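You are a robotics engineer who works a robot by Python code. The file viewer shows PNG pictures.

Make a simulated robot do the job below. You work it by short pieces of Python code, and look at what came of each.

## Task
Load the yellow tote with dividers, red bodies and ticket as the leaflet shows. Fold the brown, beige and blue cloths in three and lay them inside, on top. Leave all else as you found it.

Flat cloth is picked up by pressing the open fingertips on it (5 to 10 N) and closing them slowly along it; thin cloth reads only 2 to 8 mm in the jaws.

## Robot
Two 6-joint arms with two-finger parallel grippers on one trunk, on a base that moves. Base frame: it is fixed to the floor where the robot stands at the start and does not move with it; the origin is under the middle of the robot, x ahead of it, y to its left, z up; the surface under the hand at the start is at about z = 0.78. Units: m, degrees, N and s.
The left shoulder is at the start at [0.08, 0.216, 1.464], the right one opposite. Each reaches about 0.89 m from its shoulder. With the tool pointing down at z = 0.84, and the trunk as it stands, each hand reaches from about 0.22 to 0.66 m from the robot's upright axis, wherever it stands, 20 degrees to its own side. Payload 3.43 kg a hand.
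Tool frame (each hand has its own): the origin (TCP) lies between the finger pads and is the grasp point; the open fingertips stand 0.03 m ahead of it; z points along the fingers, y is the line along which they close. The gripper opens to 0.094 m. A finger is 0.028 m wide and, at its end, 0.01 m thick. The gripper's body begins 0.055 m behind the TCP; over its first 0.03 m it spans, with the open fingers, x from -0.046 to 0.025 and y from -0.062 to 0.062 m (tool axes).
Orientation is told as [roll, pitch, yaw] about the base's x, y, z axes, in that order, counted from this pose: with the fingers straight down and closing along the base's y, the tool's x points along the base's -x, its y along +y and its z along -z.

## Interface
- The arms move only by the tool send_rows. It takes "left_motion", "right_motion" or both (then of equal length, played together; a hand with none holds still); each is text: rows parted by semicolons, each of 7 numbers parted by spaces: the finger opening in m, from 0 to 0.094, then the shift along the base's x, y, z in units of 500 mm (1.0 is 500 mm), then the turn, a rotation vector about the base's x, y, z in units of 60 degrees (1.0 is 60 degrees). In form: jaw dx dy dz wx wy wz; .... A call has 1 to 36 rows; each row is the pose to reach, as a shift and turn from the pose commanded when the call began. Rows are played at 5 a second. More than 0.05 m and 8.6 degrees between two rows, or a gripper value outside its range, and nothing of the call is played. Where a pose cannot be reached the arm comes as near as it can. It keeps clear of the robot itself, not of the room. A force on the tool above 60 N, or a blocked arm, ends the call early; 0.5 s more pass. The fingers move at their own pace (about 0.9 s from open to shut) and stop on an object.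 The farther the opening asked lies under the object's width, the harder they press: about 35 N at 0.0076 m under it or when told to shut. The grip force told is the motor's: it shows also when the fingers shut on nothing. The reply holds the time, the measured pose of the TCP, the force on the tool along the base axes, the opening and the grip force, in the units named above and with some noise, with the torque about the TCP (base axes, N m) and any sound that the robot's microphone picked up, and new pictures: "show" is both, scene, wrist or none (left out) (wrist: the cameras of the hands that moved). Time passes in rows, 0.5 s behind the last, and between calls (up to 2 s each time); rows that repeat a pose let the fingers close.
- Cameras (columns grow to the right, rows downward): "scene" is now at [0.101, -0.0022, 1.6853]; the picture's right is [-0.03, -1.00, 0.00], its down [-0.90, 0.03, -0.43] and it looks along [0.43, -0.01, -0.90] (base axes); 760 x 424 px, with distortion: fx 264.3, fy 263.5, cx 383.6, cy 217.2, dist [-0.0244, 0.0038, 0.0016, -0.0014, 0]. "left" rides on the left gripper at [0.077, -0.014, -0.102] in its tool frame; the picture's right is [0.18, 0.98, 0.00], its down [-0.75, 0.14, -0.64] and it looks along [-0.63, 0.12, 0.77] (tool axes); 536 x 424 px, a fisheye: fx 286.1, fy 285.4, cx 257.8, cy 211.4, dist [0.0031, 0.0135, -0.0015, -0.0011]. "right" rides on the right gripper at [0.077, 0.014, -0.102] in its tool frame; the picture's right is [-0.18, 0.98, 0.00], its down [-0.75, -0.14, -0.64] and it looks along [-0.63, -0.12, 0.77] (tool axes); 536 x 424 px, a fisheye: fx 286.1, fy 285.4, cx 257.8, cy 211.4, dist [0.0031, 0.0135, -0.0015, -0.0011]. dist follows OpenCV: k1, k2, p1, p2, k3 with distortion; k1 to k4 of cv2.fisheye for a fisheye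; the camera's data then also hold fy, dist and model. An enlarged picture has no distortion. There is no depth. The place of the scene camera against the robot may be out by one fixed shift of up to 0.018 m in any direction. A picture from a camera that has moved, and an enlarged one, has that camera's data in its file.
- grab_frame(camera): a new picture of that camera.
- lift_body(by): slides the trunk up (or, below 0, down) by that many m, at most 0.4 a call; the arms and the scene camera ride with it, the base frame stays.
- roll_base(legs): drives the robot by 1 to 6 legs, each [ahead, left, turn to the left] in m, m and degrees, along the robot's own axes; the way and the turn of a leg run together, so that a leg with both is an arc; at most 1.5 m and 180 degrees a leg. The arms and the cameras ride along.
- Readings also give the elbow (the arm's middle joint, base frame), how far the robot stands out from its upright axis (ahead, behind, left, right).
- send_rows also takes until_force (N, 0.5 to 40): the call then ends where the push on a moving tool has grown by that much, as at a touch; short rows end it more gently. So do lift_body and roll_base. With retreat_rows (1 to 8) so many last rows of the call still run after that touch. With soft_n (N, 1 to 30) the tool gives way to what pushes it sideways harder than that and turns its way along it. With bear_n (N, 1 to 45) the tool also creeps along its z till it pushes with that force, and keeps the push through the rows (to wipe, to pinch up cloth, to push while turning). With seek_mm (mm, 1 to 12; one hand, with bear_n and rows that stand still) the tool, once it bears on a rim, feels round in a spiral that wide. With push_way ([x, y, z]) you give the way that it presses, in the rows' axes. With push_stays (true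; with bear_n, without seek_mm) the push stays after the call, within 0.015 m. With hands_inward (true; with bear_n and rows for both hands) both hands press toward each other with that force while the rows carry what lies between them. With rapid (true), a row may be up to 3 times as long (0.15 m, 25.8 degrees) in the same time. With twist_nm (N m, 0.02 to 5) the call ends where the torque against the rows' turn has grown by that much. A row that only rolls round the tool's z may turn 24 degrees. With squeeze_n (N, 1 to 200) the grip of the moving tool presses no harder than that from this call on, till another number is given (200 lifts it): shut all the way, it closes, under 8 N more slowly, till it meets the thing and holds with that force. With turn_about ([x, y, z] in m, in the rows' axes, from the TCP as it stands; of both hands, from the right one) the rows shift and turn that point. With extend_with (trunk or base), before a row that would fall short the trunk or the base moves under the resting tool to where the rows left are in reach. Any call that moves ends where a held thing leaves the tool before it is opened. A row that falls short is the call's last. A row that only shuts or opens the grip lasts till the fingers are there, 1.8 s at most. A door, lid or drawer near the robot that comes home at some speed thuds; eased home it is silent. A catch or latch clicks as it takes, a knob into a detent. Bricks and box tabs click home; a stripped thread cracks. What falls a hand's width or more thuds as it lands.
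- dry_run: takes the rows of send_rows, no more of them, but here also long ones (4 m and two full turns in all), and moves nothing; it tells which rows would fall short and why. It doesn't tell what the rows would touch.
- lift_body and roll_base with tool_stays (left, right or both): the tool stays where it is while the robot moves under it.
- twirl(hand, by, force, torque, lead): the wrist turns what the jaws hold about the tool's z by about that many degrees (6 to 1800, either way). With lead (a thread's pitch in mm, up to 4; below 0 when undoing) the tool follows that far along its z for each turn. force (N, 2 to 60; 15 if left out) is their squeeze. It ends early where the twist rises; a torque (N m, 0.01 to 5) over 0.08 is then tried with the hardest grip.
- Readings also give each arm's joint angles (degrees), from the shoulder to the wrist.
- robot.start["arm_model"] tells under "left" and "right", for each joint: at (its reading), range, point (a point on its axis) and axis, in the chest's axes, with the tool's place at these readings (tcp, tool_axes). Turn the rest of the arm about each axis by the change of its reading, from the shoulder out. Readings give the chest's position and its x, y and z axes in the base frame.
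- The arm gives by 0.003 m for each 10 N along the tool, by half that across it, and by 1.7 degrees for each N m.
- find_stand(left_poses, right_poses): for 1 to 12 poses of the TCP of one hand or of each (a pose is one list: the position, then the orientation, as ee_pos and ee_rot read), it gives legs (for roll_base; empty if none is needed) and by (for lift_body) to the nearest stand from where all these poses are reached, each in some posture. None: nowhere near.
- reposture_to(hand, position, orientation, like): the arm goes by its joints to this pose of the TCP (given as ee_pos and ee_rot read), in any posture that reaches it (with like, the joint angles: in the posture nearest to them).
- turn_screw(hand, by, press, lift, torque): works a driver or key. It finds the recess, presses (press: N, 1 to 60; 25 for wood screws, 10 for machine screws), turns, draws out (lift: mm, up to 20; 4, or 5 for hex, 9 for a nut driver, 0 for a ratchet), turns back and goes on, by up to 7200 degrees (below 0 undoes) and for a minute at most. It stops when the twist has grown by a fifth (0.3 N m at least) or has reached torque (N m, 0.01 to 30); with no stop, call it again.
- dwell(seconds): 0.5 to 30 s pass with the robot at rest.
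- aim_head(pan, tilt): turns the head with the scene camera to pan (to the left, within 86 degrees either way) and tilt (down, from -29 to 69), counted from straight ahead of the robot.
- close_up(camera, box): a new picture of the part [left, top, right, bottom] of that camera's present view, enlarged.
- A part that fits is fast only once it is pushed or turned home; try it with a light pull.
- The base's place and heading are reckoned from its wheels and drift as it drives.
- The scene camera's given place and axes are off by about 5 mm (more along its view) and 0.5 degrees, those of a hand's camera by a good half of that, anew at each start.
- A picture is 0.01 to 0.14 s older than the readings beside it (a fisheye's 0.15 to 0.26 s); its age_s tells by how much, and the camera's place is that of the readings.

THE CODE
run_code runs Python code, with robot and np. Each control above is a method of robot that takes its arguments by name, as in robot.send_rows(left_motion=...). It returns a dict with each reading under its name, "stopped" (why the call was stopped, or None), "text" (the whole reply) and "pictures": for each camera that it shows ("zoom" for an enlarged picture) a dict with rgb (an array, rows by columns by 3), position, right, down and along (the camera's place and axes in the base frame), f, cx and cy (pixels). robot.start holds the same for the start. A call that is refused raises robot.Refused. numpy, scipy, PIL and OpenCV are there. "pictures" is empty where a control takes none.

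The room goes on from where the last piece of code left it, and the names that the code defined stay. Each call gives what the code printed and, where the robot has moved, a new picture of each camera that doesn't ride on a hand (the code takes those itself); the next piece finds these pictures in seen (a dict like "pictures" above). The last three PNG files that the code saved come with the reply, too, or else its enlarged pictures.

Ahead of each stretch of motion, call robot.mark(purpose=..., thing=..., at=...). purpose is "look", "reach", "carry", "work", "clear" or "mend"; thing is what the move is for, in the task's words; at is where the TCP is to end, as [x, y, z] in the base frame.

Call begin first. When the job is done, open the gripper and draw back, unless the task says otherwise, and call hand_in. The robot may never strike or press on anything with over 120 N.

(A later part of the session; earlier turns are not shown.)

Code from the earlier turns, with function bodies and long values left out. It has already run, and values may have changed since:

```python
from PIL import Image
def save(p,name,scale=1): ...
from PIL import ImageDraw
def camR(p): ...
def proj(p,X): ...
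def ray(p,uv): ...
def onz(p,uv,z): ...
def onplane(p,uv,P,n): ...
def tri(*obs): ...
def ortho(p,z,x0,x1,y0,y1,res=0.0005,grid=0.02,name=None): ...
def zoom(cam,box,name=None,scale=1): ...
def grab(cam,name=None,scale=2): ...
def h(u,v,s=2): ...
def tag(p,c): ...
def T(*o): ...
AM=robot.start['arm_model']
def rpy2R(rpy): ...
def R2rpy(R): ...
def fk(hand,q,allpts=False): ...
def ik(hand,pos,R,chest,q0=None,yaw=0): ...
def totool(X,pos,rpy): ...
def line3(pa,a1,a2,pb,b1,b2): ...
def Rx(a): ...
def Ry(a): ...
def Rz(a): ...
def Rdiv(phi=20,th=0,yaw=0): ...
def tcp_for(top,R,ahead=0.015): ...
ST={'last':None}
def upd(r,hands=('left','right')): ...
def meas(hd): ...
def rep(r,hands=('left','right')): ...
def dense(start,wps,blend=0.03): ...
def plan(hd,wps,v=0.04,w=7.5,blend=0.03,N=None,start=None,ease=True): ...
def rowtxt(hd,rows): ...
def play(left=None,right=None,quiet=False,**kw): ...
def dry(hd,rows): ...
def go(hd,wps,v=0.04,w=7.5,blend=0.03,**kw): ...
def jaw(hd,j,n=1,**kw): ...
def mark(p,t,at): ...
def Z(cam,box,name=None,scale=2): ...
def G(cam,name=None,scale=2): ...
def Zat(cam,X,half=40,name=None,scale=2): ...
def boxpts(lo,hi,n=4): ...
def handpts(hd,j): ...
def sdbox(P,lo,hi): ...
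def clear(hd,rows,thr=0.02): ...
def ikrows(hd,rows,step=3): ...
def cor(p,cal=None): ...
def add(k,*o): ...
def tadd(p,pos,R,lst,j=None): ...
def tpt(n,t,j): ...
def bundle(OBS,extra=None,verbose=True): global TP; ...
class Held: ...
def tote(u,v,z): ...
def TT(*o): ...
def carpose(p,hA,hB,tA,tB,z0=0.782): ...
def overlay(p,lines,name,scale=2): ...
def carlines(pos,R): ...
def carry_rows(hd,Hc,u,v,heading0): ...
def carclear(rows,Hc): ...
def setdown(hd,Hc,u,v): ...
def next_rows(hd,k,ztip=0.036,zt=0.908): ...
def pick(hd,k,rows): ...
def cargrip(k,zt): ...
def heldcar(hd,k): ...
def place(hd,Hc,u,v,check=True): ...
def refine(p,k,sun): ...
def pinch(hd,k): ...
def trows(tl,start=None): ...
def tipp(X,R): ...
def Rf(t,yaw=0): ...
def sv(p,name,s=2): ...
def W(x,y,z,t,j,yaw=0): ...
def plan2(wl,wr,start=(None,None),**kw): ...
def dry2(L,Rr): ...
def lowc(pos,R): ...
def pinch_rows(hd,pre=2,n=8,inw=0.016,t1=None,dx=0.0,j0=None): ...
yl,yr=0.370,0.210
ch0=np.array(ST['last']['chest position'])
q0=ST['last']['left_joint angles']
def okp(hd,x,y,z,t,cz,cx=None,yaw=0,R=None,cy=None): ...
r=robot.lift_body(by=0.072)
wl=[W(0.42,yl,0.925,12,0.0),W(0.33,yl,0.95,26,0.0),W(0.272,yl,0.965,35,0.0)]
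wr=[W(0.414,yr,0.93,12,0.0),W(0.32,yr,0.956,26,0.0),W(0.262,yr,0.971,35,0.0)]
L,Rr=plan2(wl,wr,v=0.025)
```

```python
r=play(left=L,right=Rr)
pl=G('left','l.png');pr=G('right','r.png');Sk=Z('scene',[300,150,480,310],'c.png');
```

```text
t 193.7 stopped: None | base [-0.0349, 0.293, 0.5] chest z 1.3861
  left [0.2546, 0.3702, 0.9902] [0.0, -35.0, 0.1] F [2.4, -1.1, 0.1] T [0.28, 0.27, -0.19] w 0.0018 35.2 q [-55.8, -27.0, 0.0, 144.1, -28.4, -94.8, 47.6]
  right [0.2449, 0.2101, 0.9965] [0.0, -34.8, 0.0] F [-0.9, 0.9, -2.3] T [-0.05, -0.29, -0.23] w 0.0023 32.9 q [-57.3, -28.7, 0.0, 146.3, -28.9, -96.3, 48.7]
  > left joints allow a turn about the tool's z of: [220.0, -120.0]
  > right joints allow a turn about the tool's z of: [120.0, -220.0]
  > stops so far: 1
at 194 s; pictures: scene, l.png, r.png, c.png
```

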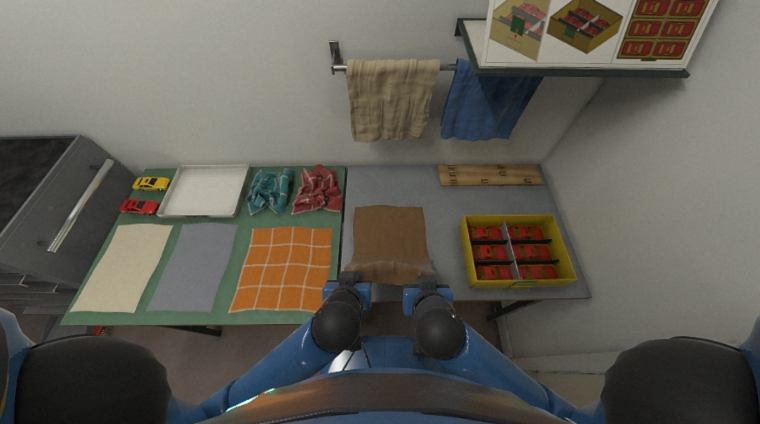

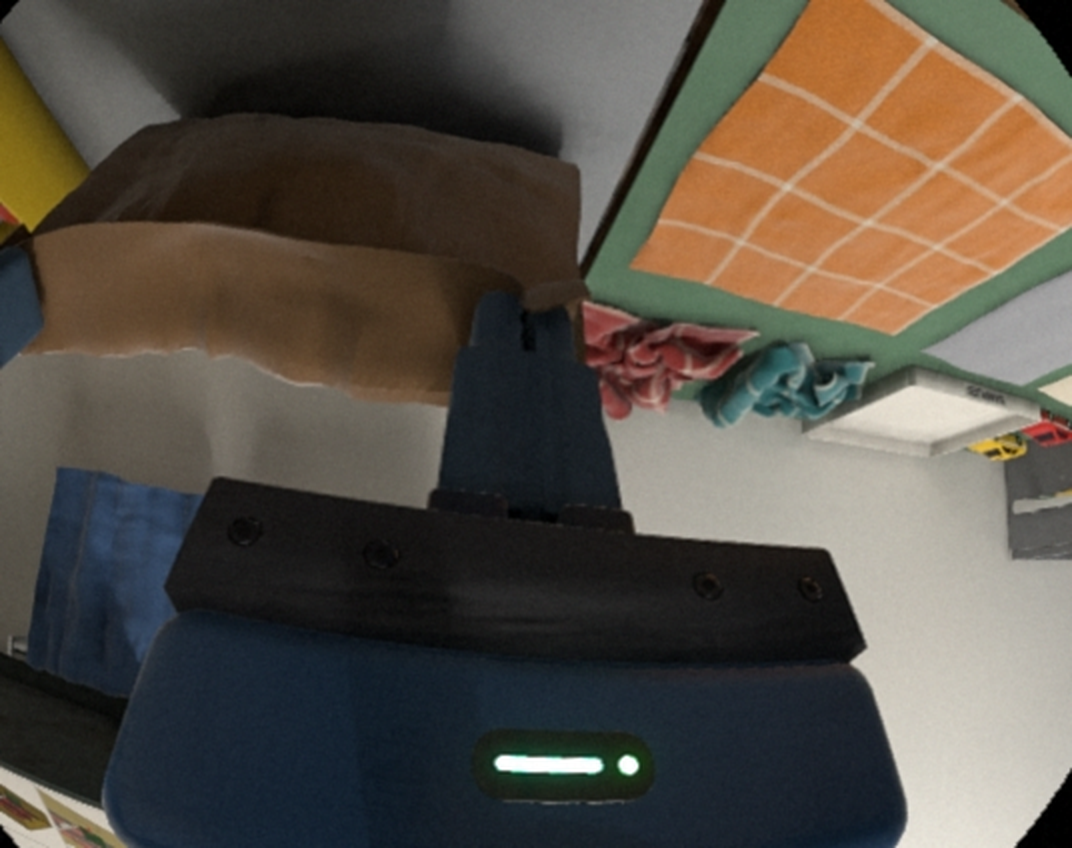

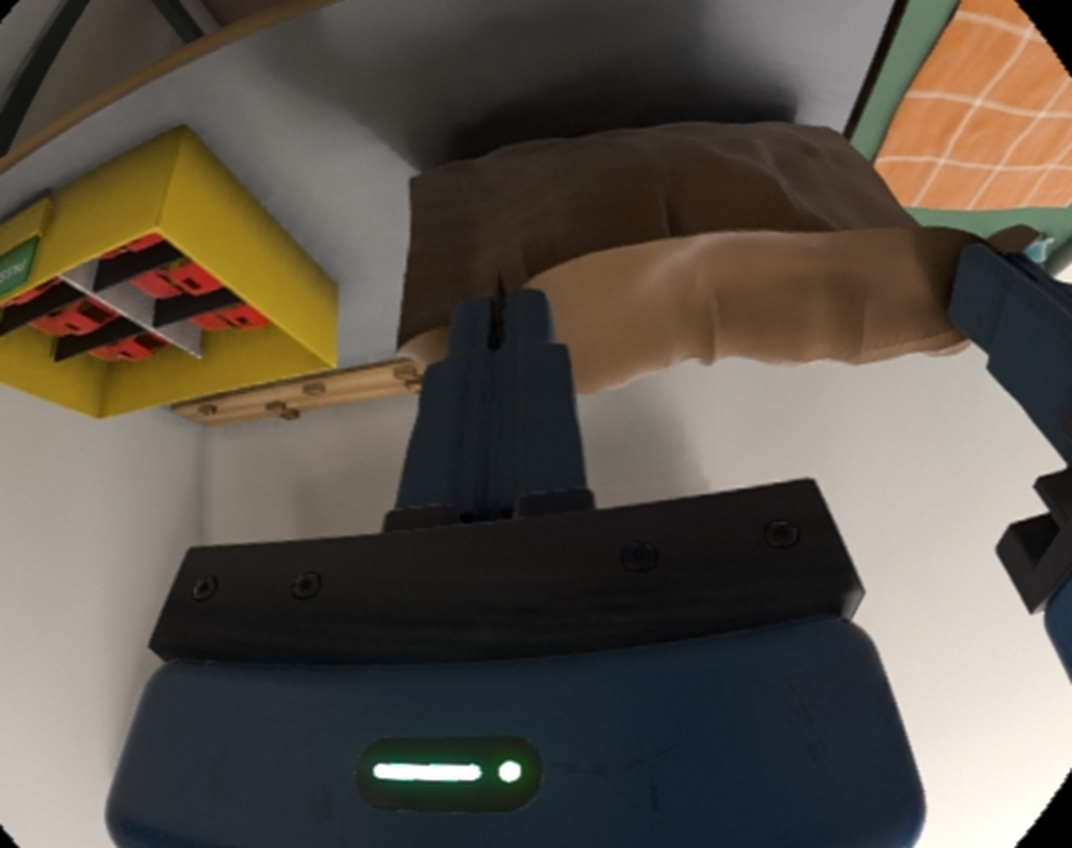

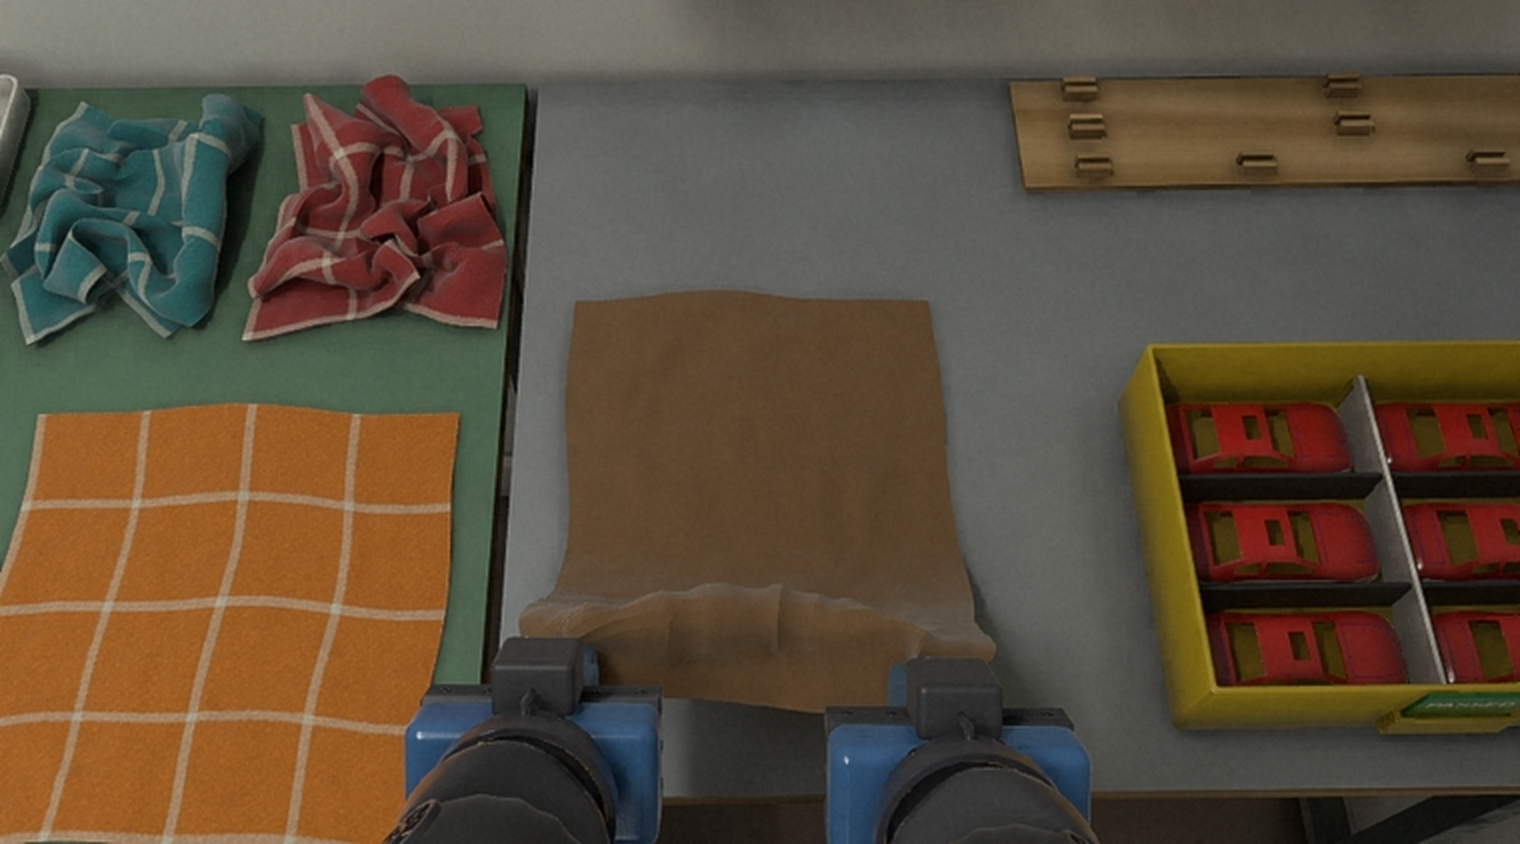

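```python
print([onz(cor(Sk),h(*q),0.785).round(4) for q in [(576,301),(720,291),(820,299),(928,301),(566,420),(946,420)]])
print('contact',[onz(cor(pl),h(*q),0.787).round(3) for q in [(145,128),(300,116),(450,134),(578,166)]],[onz(cor(pr),h(*q),0.787).round(3) for q in [(411,179),(600,134),(830,128)]])
print('hem',TT((pl,200,224),(pr,620,250)))
PA=G('left');HB3=Z('left',[0,220,120,350],'a.png')
```

```text
[array([0.5906, 0.406 , 0.785 ]), array([0.5995, 0.3055, 0.785 ]), array([0.5933, 0.2356, 0.785 ]), array([0.5922, 0.1603, 0.785 ]), array([0.4974, 0.4068, 0.785 ]), array([0.4991, 0.1543, 0.785 ])]
contact [array([0.399, 0.116, 0.787]), array([0.384, 0.235, 0.787]), array([0.386, 0.329, 0.787]), array([0.395, 0.409, 0.787])] [array([0.399, 0.142, 0.787]), array([0.388, 0.265, 0.787]), array([0.397, 0.424, 0.787])]
hem (array([0.3027, 0.2497, 0.9235]), [0.0015, 0.0015])
at 194 s; pictures: a.png
```

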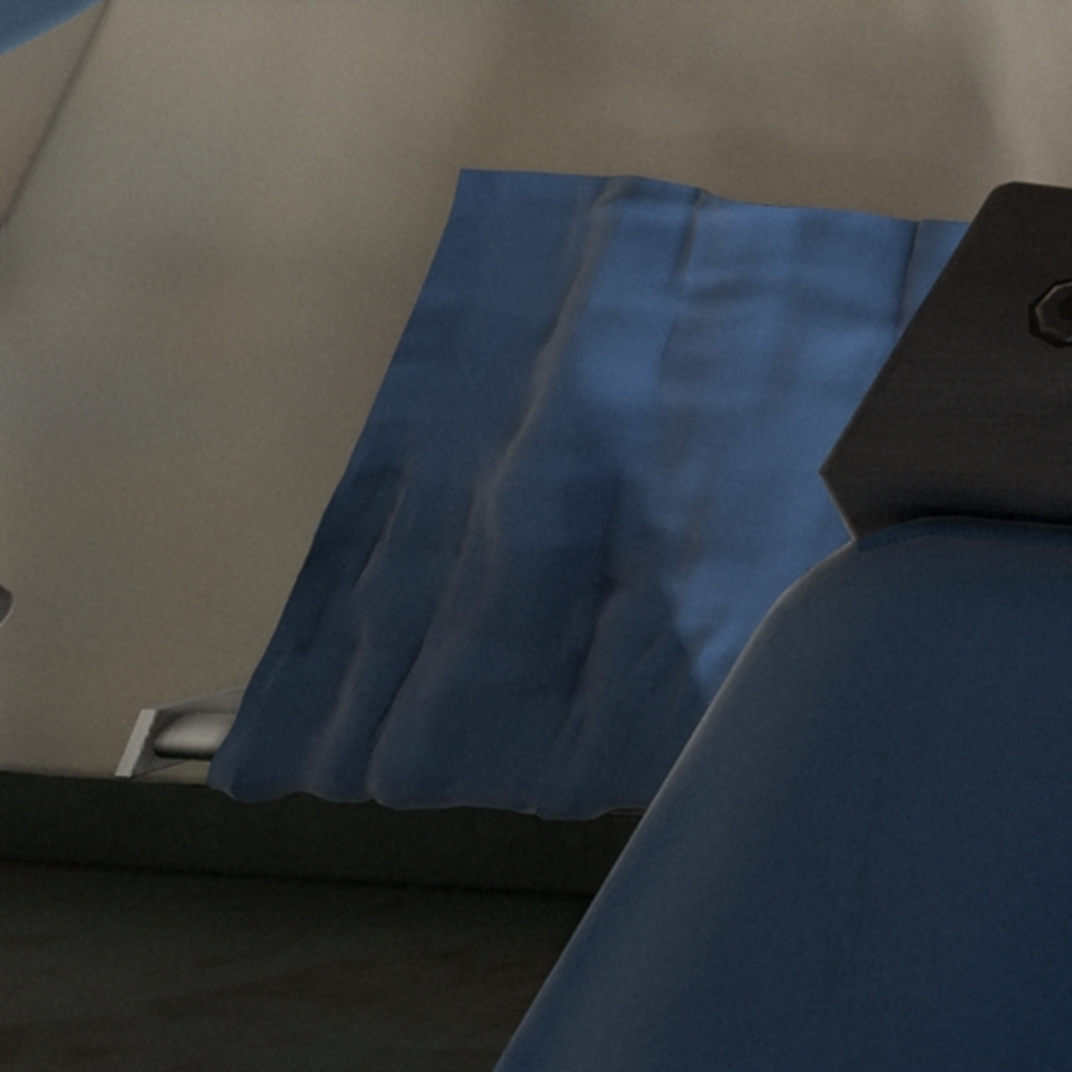

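```python
import time
def csim(X,path,held,Lg=0.016,mu=0.3,ds=0.012,z0=0.785,snap=10,gfun=None,hold_t=0.6,damp=4.0):
    # X nodes (n,2); path: list of (t,x,z,tilt); held: {node: offset along body direction}
    X=X.copy();V=np.zeros_like(X);g=9.81;B=g*Lg**3;EA=60.;m=ds;dt=0.4*ds/np.sqrt(EA)
    P=np.array(path,float);T=P[-1,0]+hold_t;n=int(T/dt);hi=np.array(list(held));ho=np.array([held[i] for i in held]);out=[]
    ts=np.arange(n)*dt;px,pz,pt=[np.interp(ts,P[:,0],P[:,k]) for k in (1,2,3)];pt=np.radians(pt)
    for s in range(n):
        d=X[1:]-X[:-1];l=np.hypot(d[:,0],d[:,1]);u=d/l[:,None];nn=np.c_[-u[:,1],u[:,0]]
        f=(EA*(l/ds-1)+0.02*((V[1:]-V[:-1])*u).sum(1))[:,None]*u
        th=np.arctan2(u[:-1,0]*u[1:,1]-u[:-1,1]*u[1:,0],(u[:-1]*u[1:]).sum(1));M=np.r_[0,B*th/ds,0]
        f=f+((M[:-1]-M[1:])/l)[:,None]*nn
        F=np.zeros_like(X);F[:-1]+=f;F[1:]-=f
        V+=dt*(F/m-damp*V);V[:,1]-=dt*g
        zz=z0 if gfun is None else gfun(X[:,0])
        vn=np.maximum(0,(zz-X[:,1])/dt-V[:,1]);V[:,1]+=vn;V[:,0]-=np.sign(V[:,0])*np.minimum(abs(V[:,0]),mu*vn)
        X+=dt*V
        if len(hi): X[hi]=np.array([px[s],pz[s]])+ho[:,None]*np.array([np.cos(pt[s]),np.sin(pt[s])]);V[hi]=0
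        if s%(n//snap)==0: out.append(X.copy())
    return X,out+[X.copy()]
def cplot(sets,name,x0=0.2,x1=0.82,z0=0.76,z1=1.15,sc=1800):
    I=Image.new('RGB',(int((x1-x0)*sc),int((z1-z0)*sc)),'white');D=ImageDraw.Draw(I)
    for x in np.arange(np.ceil(x0*20)/20,x1,0.05): D.line([((x-x0)*sc,0),((x-x0)*sc,I.height)],fill=(220,220,220));D.text(((x-x0)*sc+2,2),'%.2f'%x,fill='black')
    for z in np.arange(np.ceil(z0*20)/20,z1,0.05): D.line([(0,(z1-z)*sc),(I.width,(z1-z)*sc)],fill=(220,220,220));D.text((2,(z1-z)*sc),'%.2f'%z,fill='black')
    for Xs,c in sets:
        for k,X in enumerate(Xs): D.line([((x-x0)*sc,(z1-z)*sc) for x,z in X],fill=c,width=3 if k==len(Xs)-1 else 1)
    I.save(name)
X0=np.c_[0.277+0.012*np.arange(41),np.full(41,0.785)];HELD={i:0.012*i-0.02 for i in range(4)}
t0=time.time();res={}
for Lg,mu,c in ((0.014,0.3,'red'),(0.02,0.3,'blue')):
    Xa,o=csim(X0,[(0,.297,.785,0),(.5,.309,.822,14),(1.2,.361,.874,18),(2,.44,.90,17),(2.7,.503,.874,10)],HELD,Lg,mu)
    Xb,o2=csim(Xa,[(0,.503,.874,10),(.6,.491,.851,4),(1,.495,.827,0)],HELD,Lg,mu)
    Xc,o3=csim(Xb,[(0,.495,.827,0),(1,.495,.899,0),(1.7,.417,.928,12),(2.5,.325,.953,26),(3.2,.267,.968,35)],HELD,Lg,mu)
    print(Lg,mu,'tangent',Xa[8:,0].min().round(3),Xb[8:,0].min().round(3),'bulge',Xb[:10,0].max().round(3),'far',Xa[-1,0].round(3),Xc[-1,0].round(3),time.time()-t0);res[c]=[Xa,Xb,Xc]
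cplot([(v,k) for k,v in res.items()],'a.png')
```

```text
0.014 0.3 tangent 0.458 0.457 bulge 0.545 far 0.757 0.606 0.6882131099700928
0.02 0.3 tangent 0.458 0.449 bulge 0.531 far 0.757 0.608 1.3790903091430664
at 194 s; pictures: a.png
```

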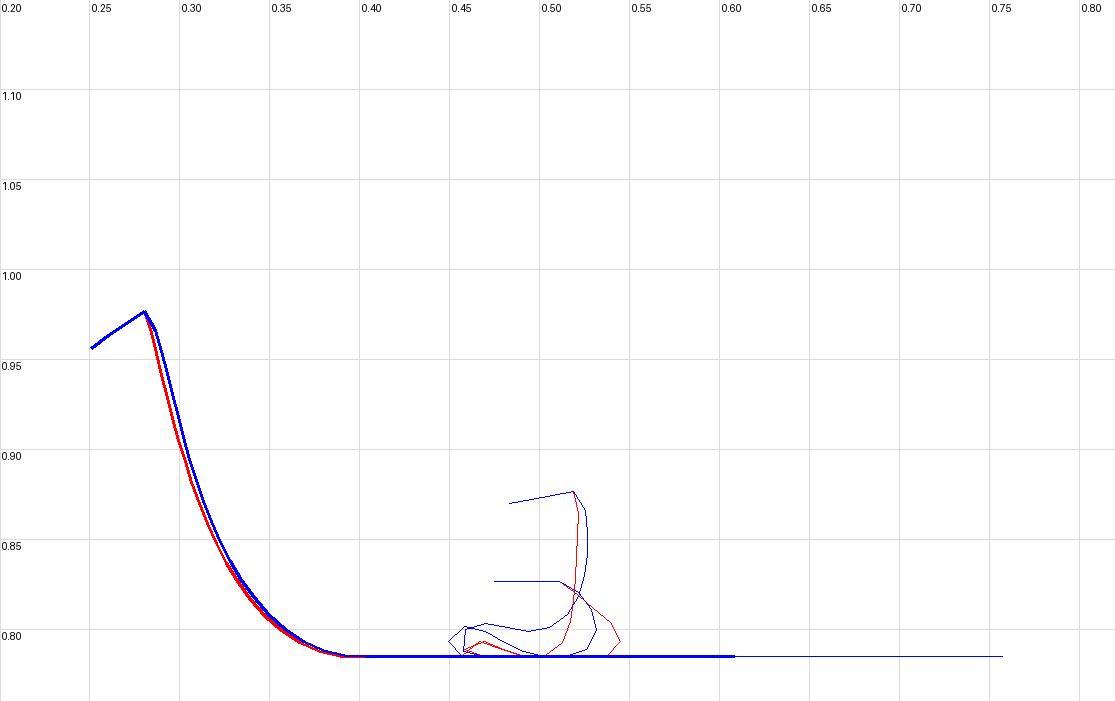

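```python
LG,MU=0.018,0.25
Xa,o=csim(X0-[0.006,0],[(0,.291,.785,0),(1.2,.34,.874,18),(2.5,.325,.953,26),(3.2,.267,.968,35)],HELD,LG,MU);print(Xa[-1])
Xs=Xa.copy();Xs[8:,0]+=(0.592-Xa[-1,0])*np.linspace(0,1,33).clip(0,.5)*2
Xs,_=csim(Xs,[(0,.267,.968,35),(.1,.267,.968,35)],HELD,LG,MU);print(Xs[-1])
def tpath(pts,v=0.13):
    P=np.array(pts,float);t=np.r_[0,np.cumsum(np.hypot(*np.diff(P[:,:2],axis=0).T))/v];return np.c_[t,P]
sets=[]
for az,c in ((1.05,'green'),(1.07,'red'),(1.085,'blue')):
    pts=[(.267,.968,35),(.35,az-.035,35),(.425,az,33),(.47,az-.015,30),(.56,az-.095,25),(.655,.86,18),(.675,.83,18)]
    Xb,o=csim(Xs,tpath(pts),HELD,LG,MU);i=8+Xb[8:,0].argmin()
    print(az,'tangent',Xb[i,0].round(3),'node from end',40-i,'far',Xb[-1,0].round(3),'bulge',Xb[:12,0].max().round(3));sets.append((o if c=='red' else [Xb],c))
cplot(sets,'a.png')
```

```text
[0.6036 0.785 ]
[0.5909 0.785 ]
1.05 tangent 0.443 node from end 13 far 0.591 bulge 0.695
1.07 tangent 0.451 node from end 12 far 0.591 bulge 0.702
1.085 tangent 0.459 node from end 11 far 0.591 bulge 0.71
at 194 s; pictures: a.png
```

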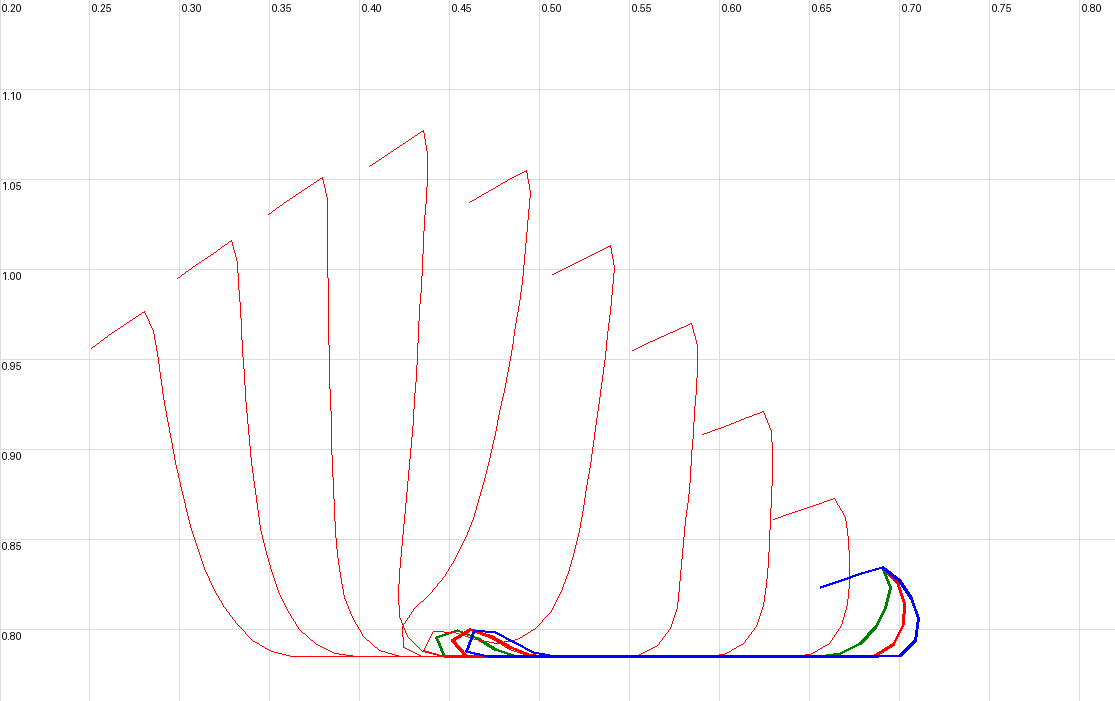

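```python
az=1.052
pts=[(.35,az-.035,36),(.425,az+.004,36),(.47,az-.013,32),(.56,az-.095,25),(.655,.86,18)]
wl=[W(x+0.002,yl,z-0.005,t,0.0) for x,z,t in pts];wr=[W(x-0.002,yr,z+0.005,t,0.0) for x,z,t in pts]
L,Rr=plan2(wl,wr,v=0.026); print(len(L)); 
r=robot.dry_run(left_motion=rowtxt('left',L),right_motion=rowtxt('right',Rr));print(r['text'])
if r['text'].startswith('every'):
    mark('mend','brown cloth',L[-1][0])
    r=play(left=L,right=Rr)
    pl=G('left','l.png');pr=G('right','r.png');Sk=Z('scene',[300,150,480,310],'c.png');
```

```text
21
every row is in reach
t 199.1 stopped: None | base [-0.0349, 0.293, 0.5] chest z 1.3861
  left [0.647, 0.3704, 0.8842] [-0.1, -18.0, 0.0] F [1.5, -1.1, 1.2] T [0.27, 0.11, -0.13] w 0.0018 35.0 q [-14.5, 35.5, 0.0, 55.1, -4.5, -73.2, 14.9]
  right [0.6443, 0.2107, 0.8944] [0.0, -18.0, 0.0] F [-2.1, -0.2, -3.0] T [0.03, -0.47, -0.08] w 0.0023 32.8 q [-13.7, 34.1, 0.0, 59.4, -4.4, -76.0, 14.3]
  > left joints allow a turn about the tool's z of: [180.0, -150.0]
  > right joints allow a turn about the tool's z of: [150.0, -180.0]
  > stops so far: 1
at 199 s; pictures: scene, l.png, r.png, c.png
```

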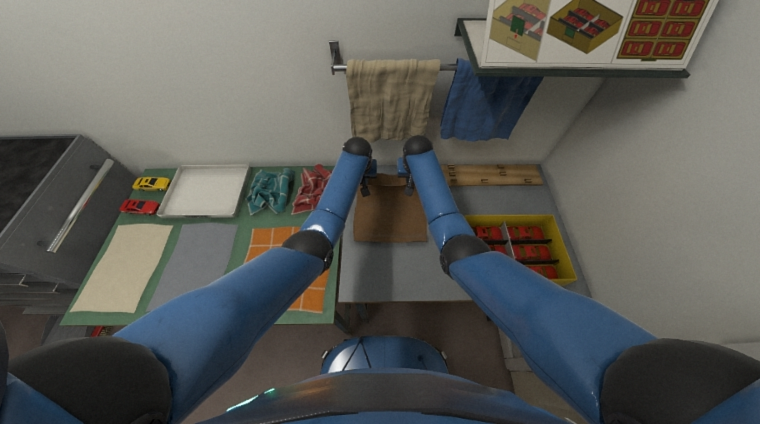

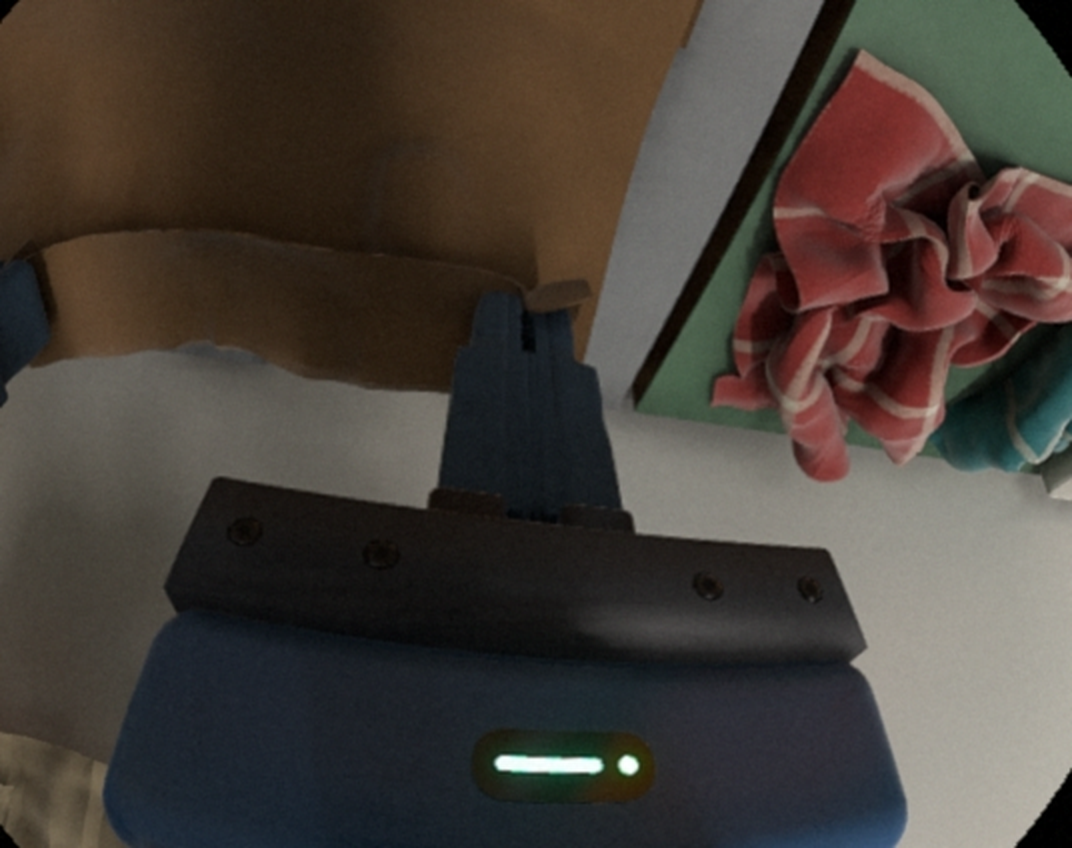

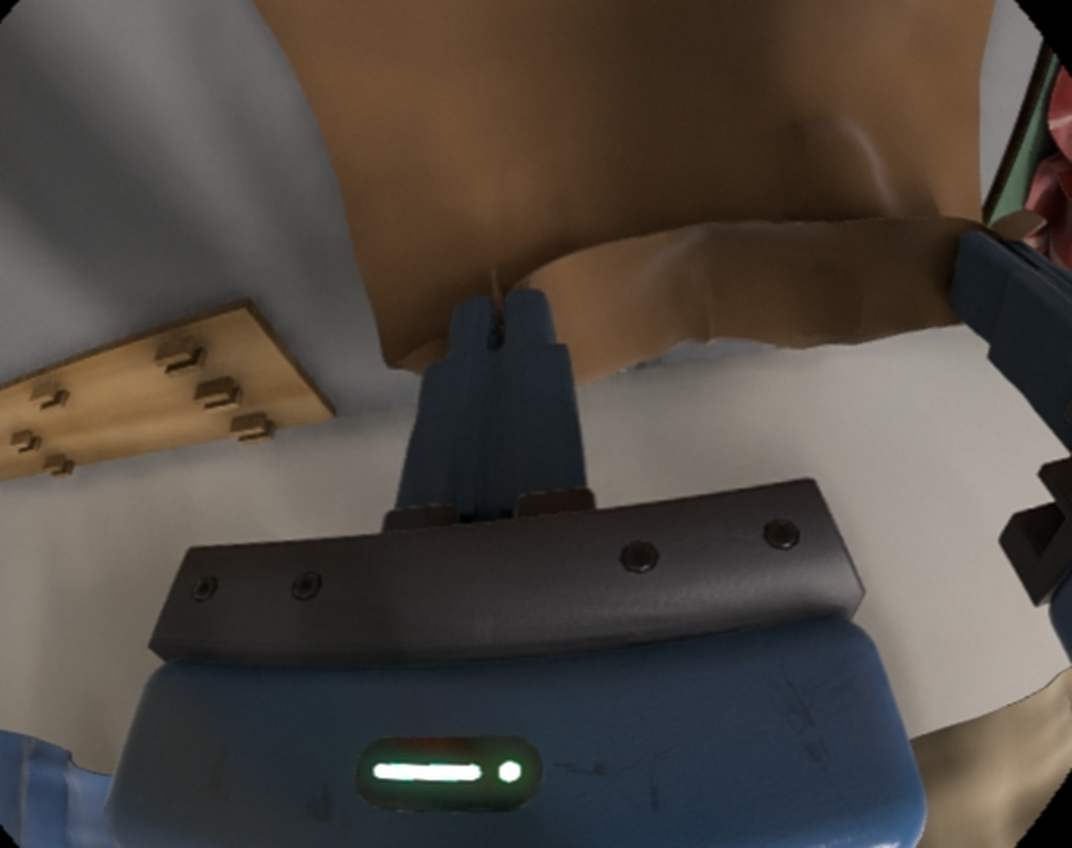

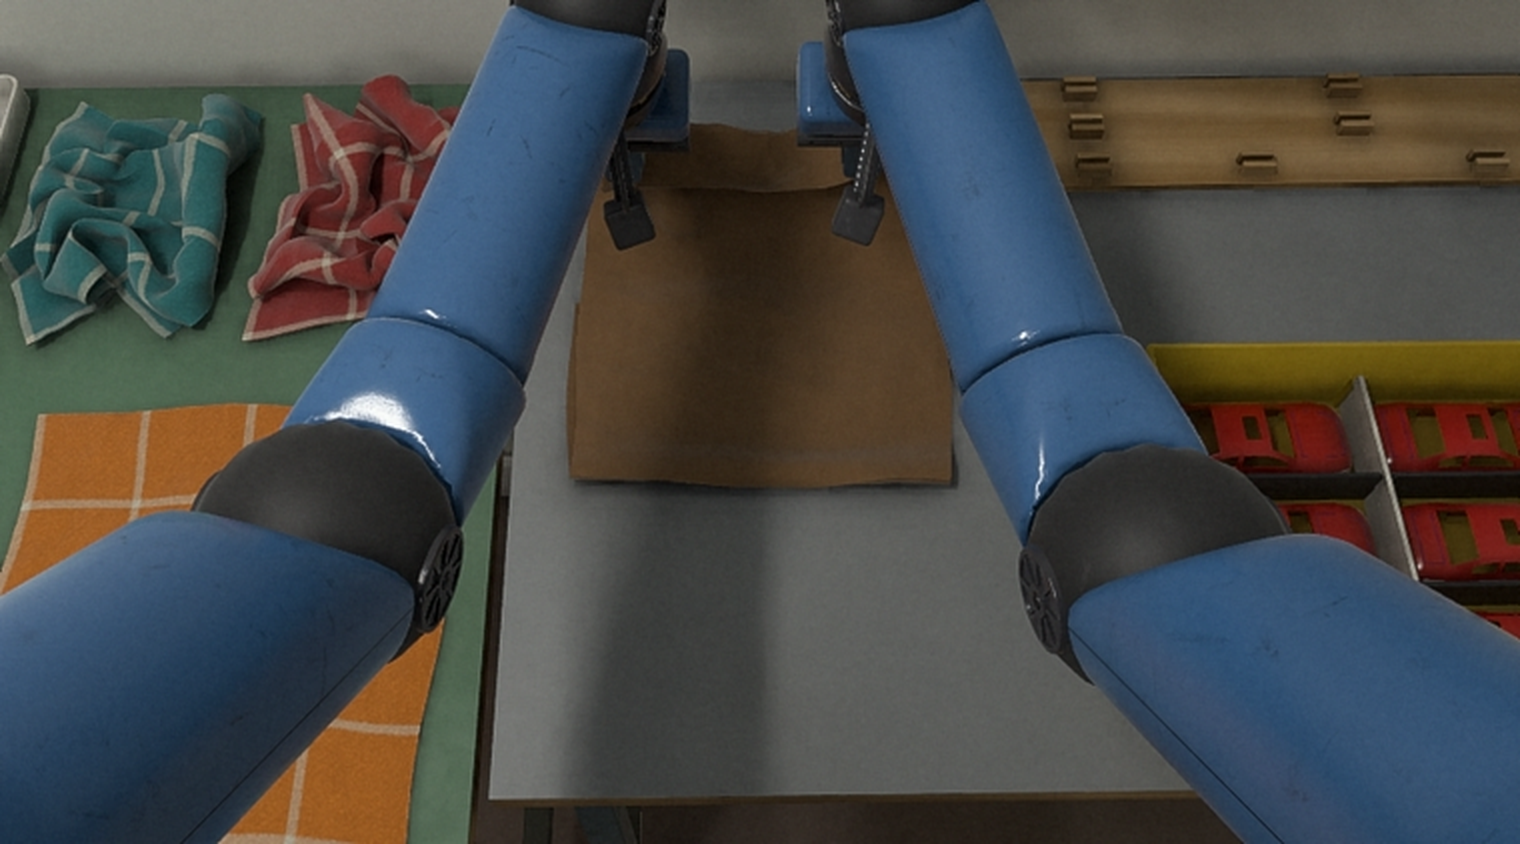

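```python
print([onz(cor(Sk),h(*q),0.791).round(4) for q in [(574,479),(700,486),(820,488),(951,483)]],[onz(cor(Sk),h(*q),0.786).round(4) for q in [(577,304),(582,320),(948,345)]])
print(onz(cor(pl),h(685,46),0.785))
HB4=Z('left',[0,340,90,424],'a.png');HB5=Z('right',[440,320,536,424],'b.png');HB6=Z('right',[0,340,90,424],'c.png')
```

```text
[array([0.4518, 0.398 , 0.791 ]), array([0.4474, 0.3167, 0.791 ]), array([0.4465, 0.2396, 0.791 ]), array([0.4506, 0.1553, 0.791 ])] [array([0.5875, 0.4049, 0.786 ]), array([0.5745, 0.4006, 0.786 ]), array([0.5561, 0.149 , 0.786 ])]
[0.5875 0.4055 0.785 ]
at 199 s; pictures: a.png, b.png, c.png
```

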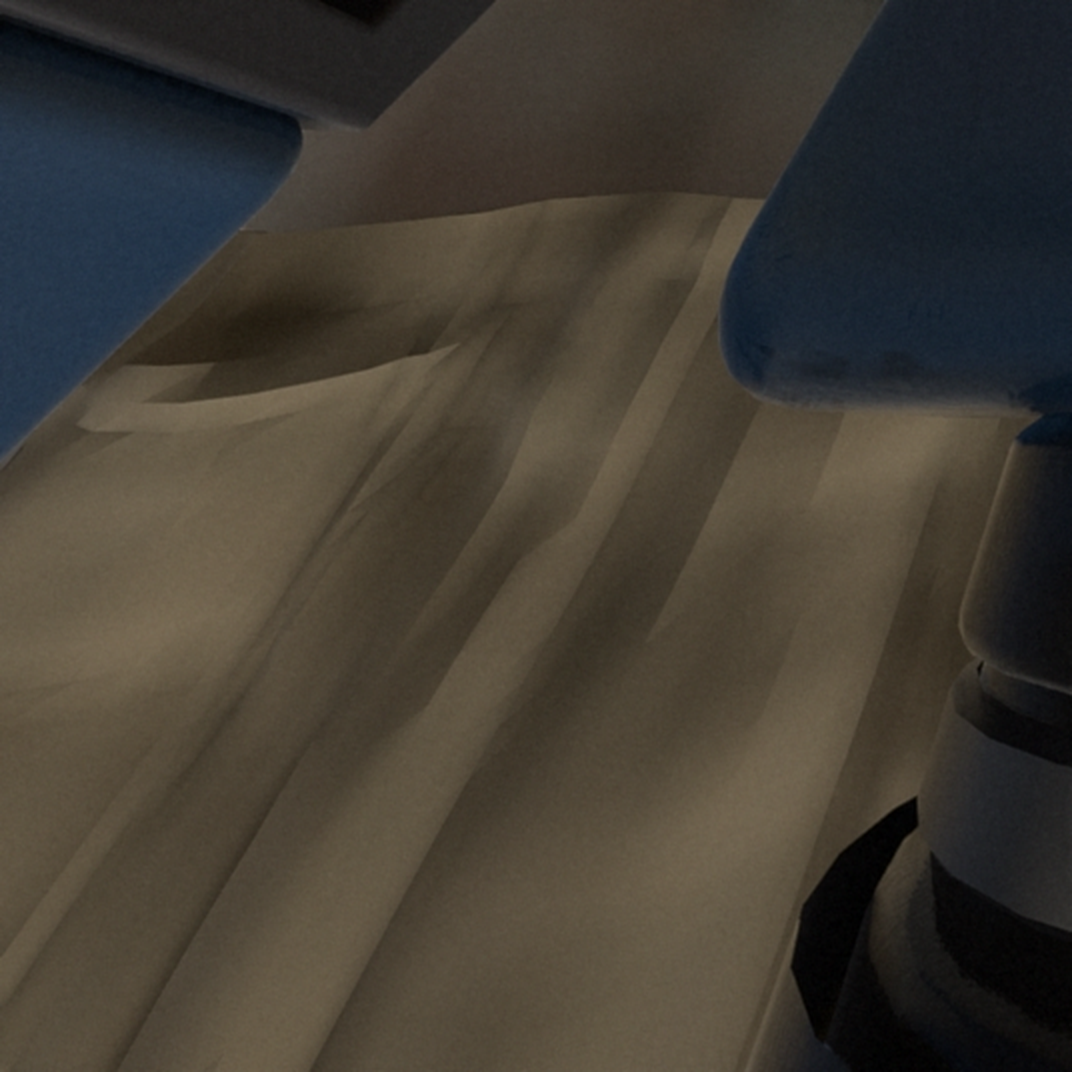

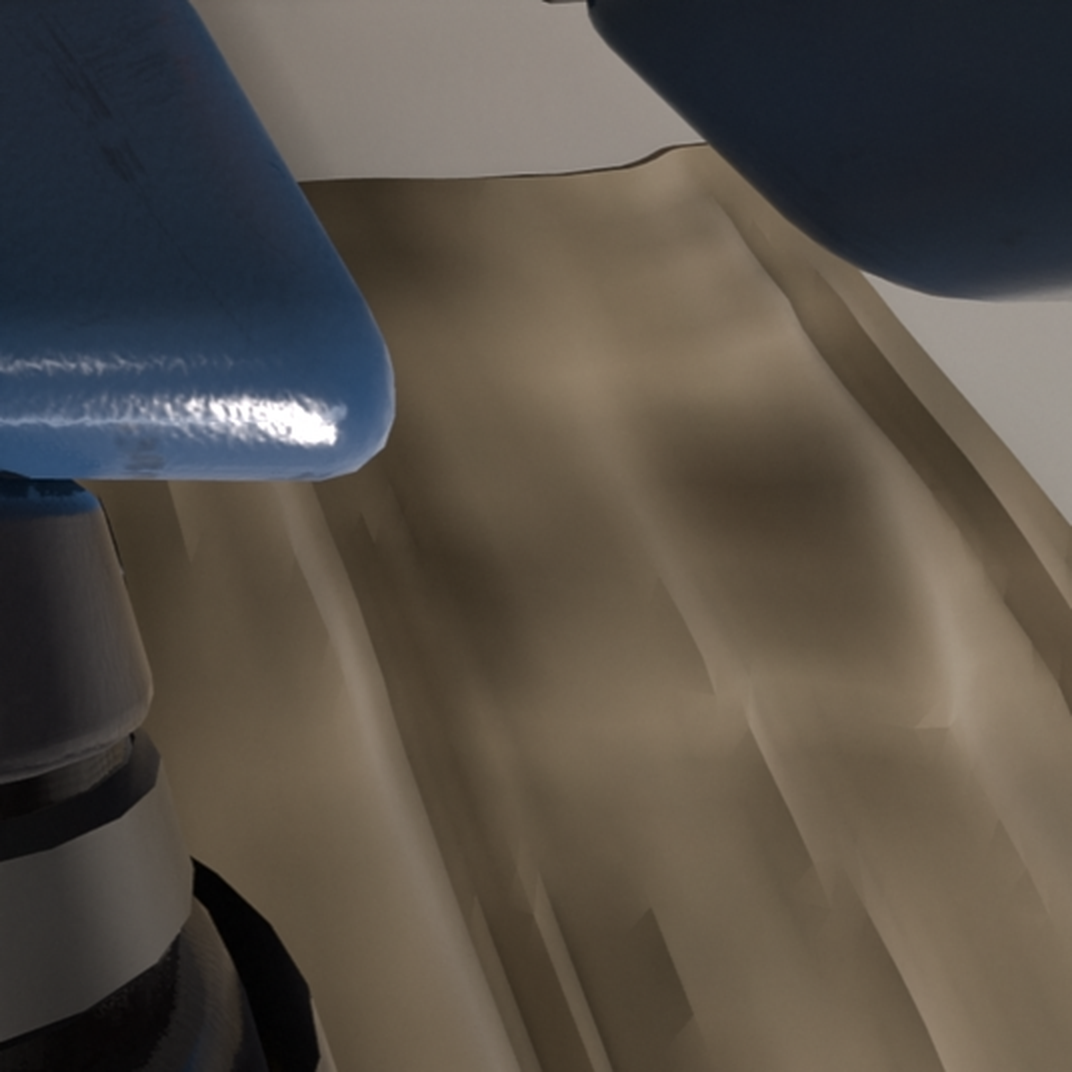

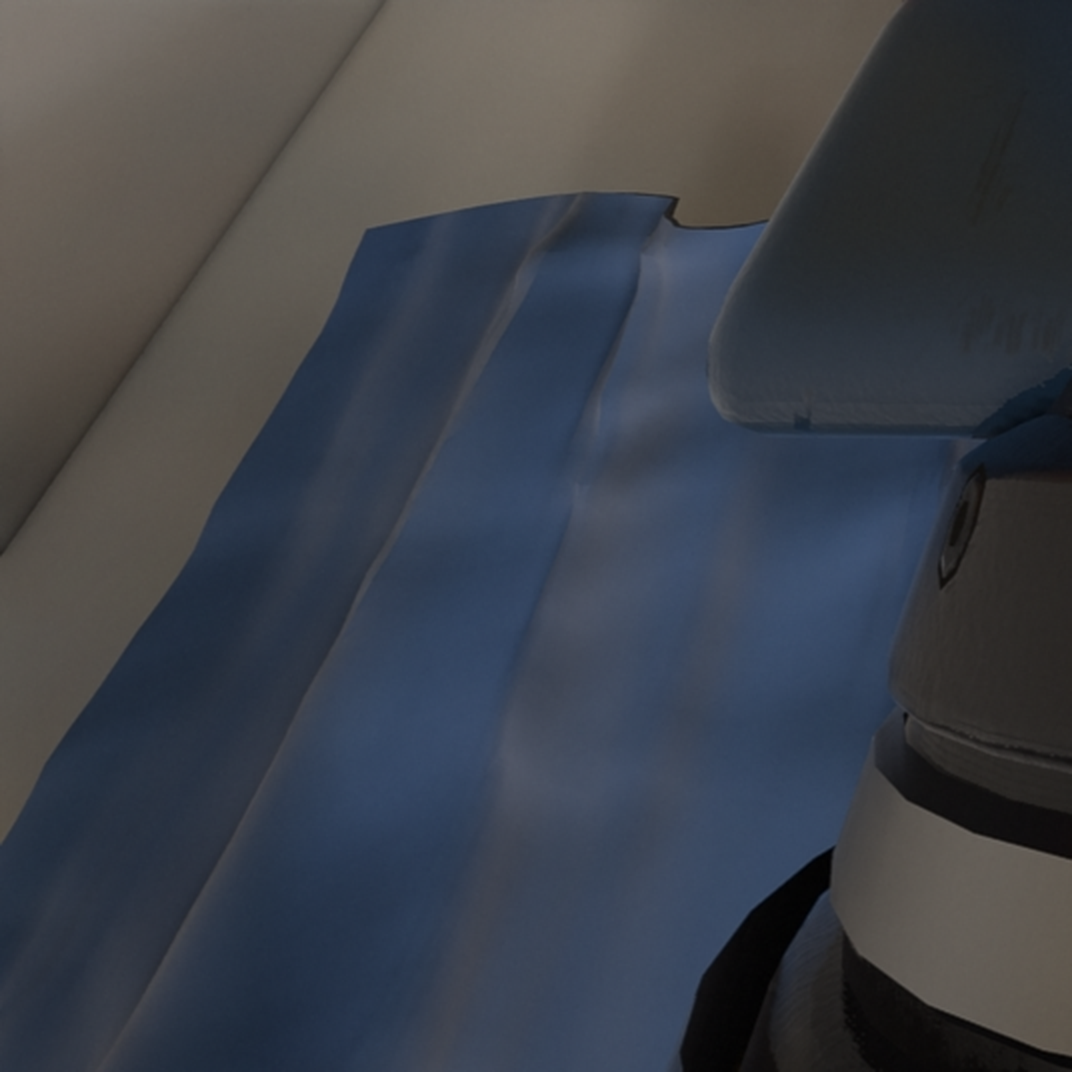

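```python
mark('clear','brown cloth',[0.667,0.382,0.865])
wl=[W(0.675,yl,0.835,18,0.0)];wr=[W(0.675,yr,0.84,18,0.0)]
L,Rr=plan2(wl,wr,v=0.016,ease=False)
for k in (1,2,3):
    L.append(list(W(0.675+0.002*k,yl+0.004*k,0.835,18,0.038)));Rr.append(list(W(0.675+0.002*k,yr-0.004*k,0.84,18,0.038)))
L+=[L[-1]];Rr+=[Rr[-1]]
r=play(left=L,right=Rr)
mark('reach','brown cloth',[0.56,0.372,0.85])
wl=[W(0.675,0.380,0.868,17,0.038),W(0.60,0.374,0.865,11,0.038),W(0.568,0.372,0.825,8,0.038)]
wr=[W(0.675,0.196,0.868,17,0.038),W(0.60,0.187,0.865,11,0.038),W(0.568,0.185,0.825,8,0.038)]
L,Rr=plan2(wl,wr,v=0.028);r=play(left=L,right=Rr)
pl=G('left','l.png');pr=G('right','r.png');Sk=Z('scene',[300,150,480,310],'c.png');
```

```text
t 200.8 stopped: None | base [-0.0349, 0.293, 0.5] chest z 1.3861
  left [0.6715, 0.3823, 0.8643] [0.0, -17.8, 0.0] F [1.8, -1.1, -0.5] T [0.08, 0.01, 0.01] w 0.0378 0.0 q [-12.8, 42.4, 0.0, 39.0, -4.3, -64.0, 13.8]
  right [0.672, 0.1989, 0.8689] [0.0, -17.9, 0.0] F [-3.0, 0.2, -2.3] T [0.09, -0.59, -0.13] w 0.0383 0.1 q [-11.9, 41.3, 0.0, 41.9, -4.1, -65.8, 13.2]
  > left joints allow a turn about the tool's z of: [180.0, -150.0]
  > right joints allow a turn about the tool's z of: [160.0, -180.0]
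  > stops so far: 1
t 202.6 stopped: None | base [-0.0349, 0.293, 0.5] chest z 1.3861
  left [0.5636, 0.3724, 0.8553] [-0.1, -7.7, 0.0] F [1.4, -1.1, 1.6] T [0.26, 0.23, -0.09] w 0.0378 0.1 q [-15.6, 26.2, 0.0, 67.1, -2.0, -85.8, 15.5]
  right [0.5637, 0.1854, 0.8549] [0.0, -8.2, 0.1] F [0.2, -0.8, -1.6] T [0.15, -0.11, -0.02] w 0.0383 0.0 q [-12.2, 24.3, 0.0, 69.9, -1.7, -86.3, 12.3]
  > left joints allow a turn about the tool's z of: [180.0, -150.0]
  > right joints allow a turn about the tool's z of: [160.0, -180.0]
  > stops so far: 1
at 203 s; pictures: scene, l.png, r.png, c.png
```

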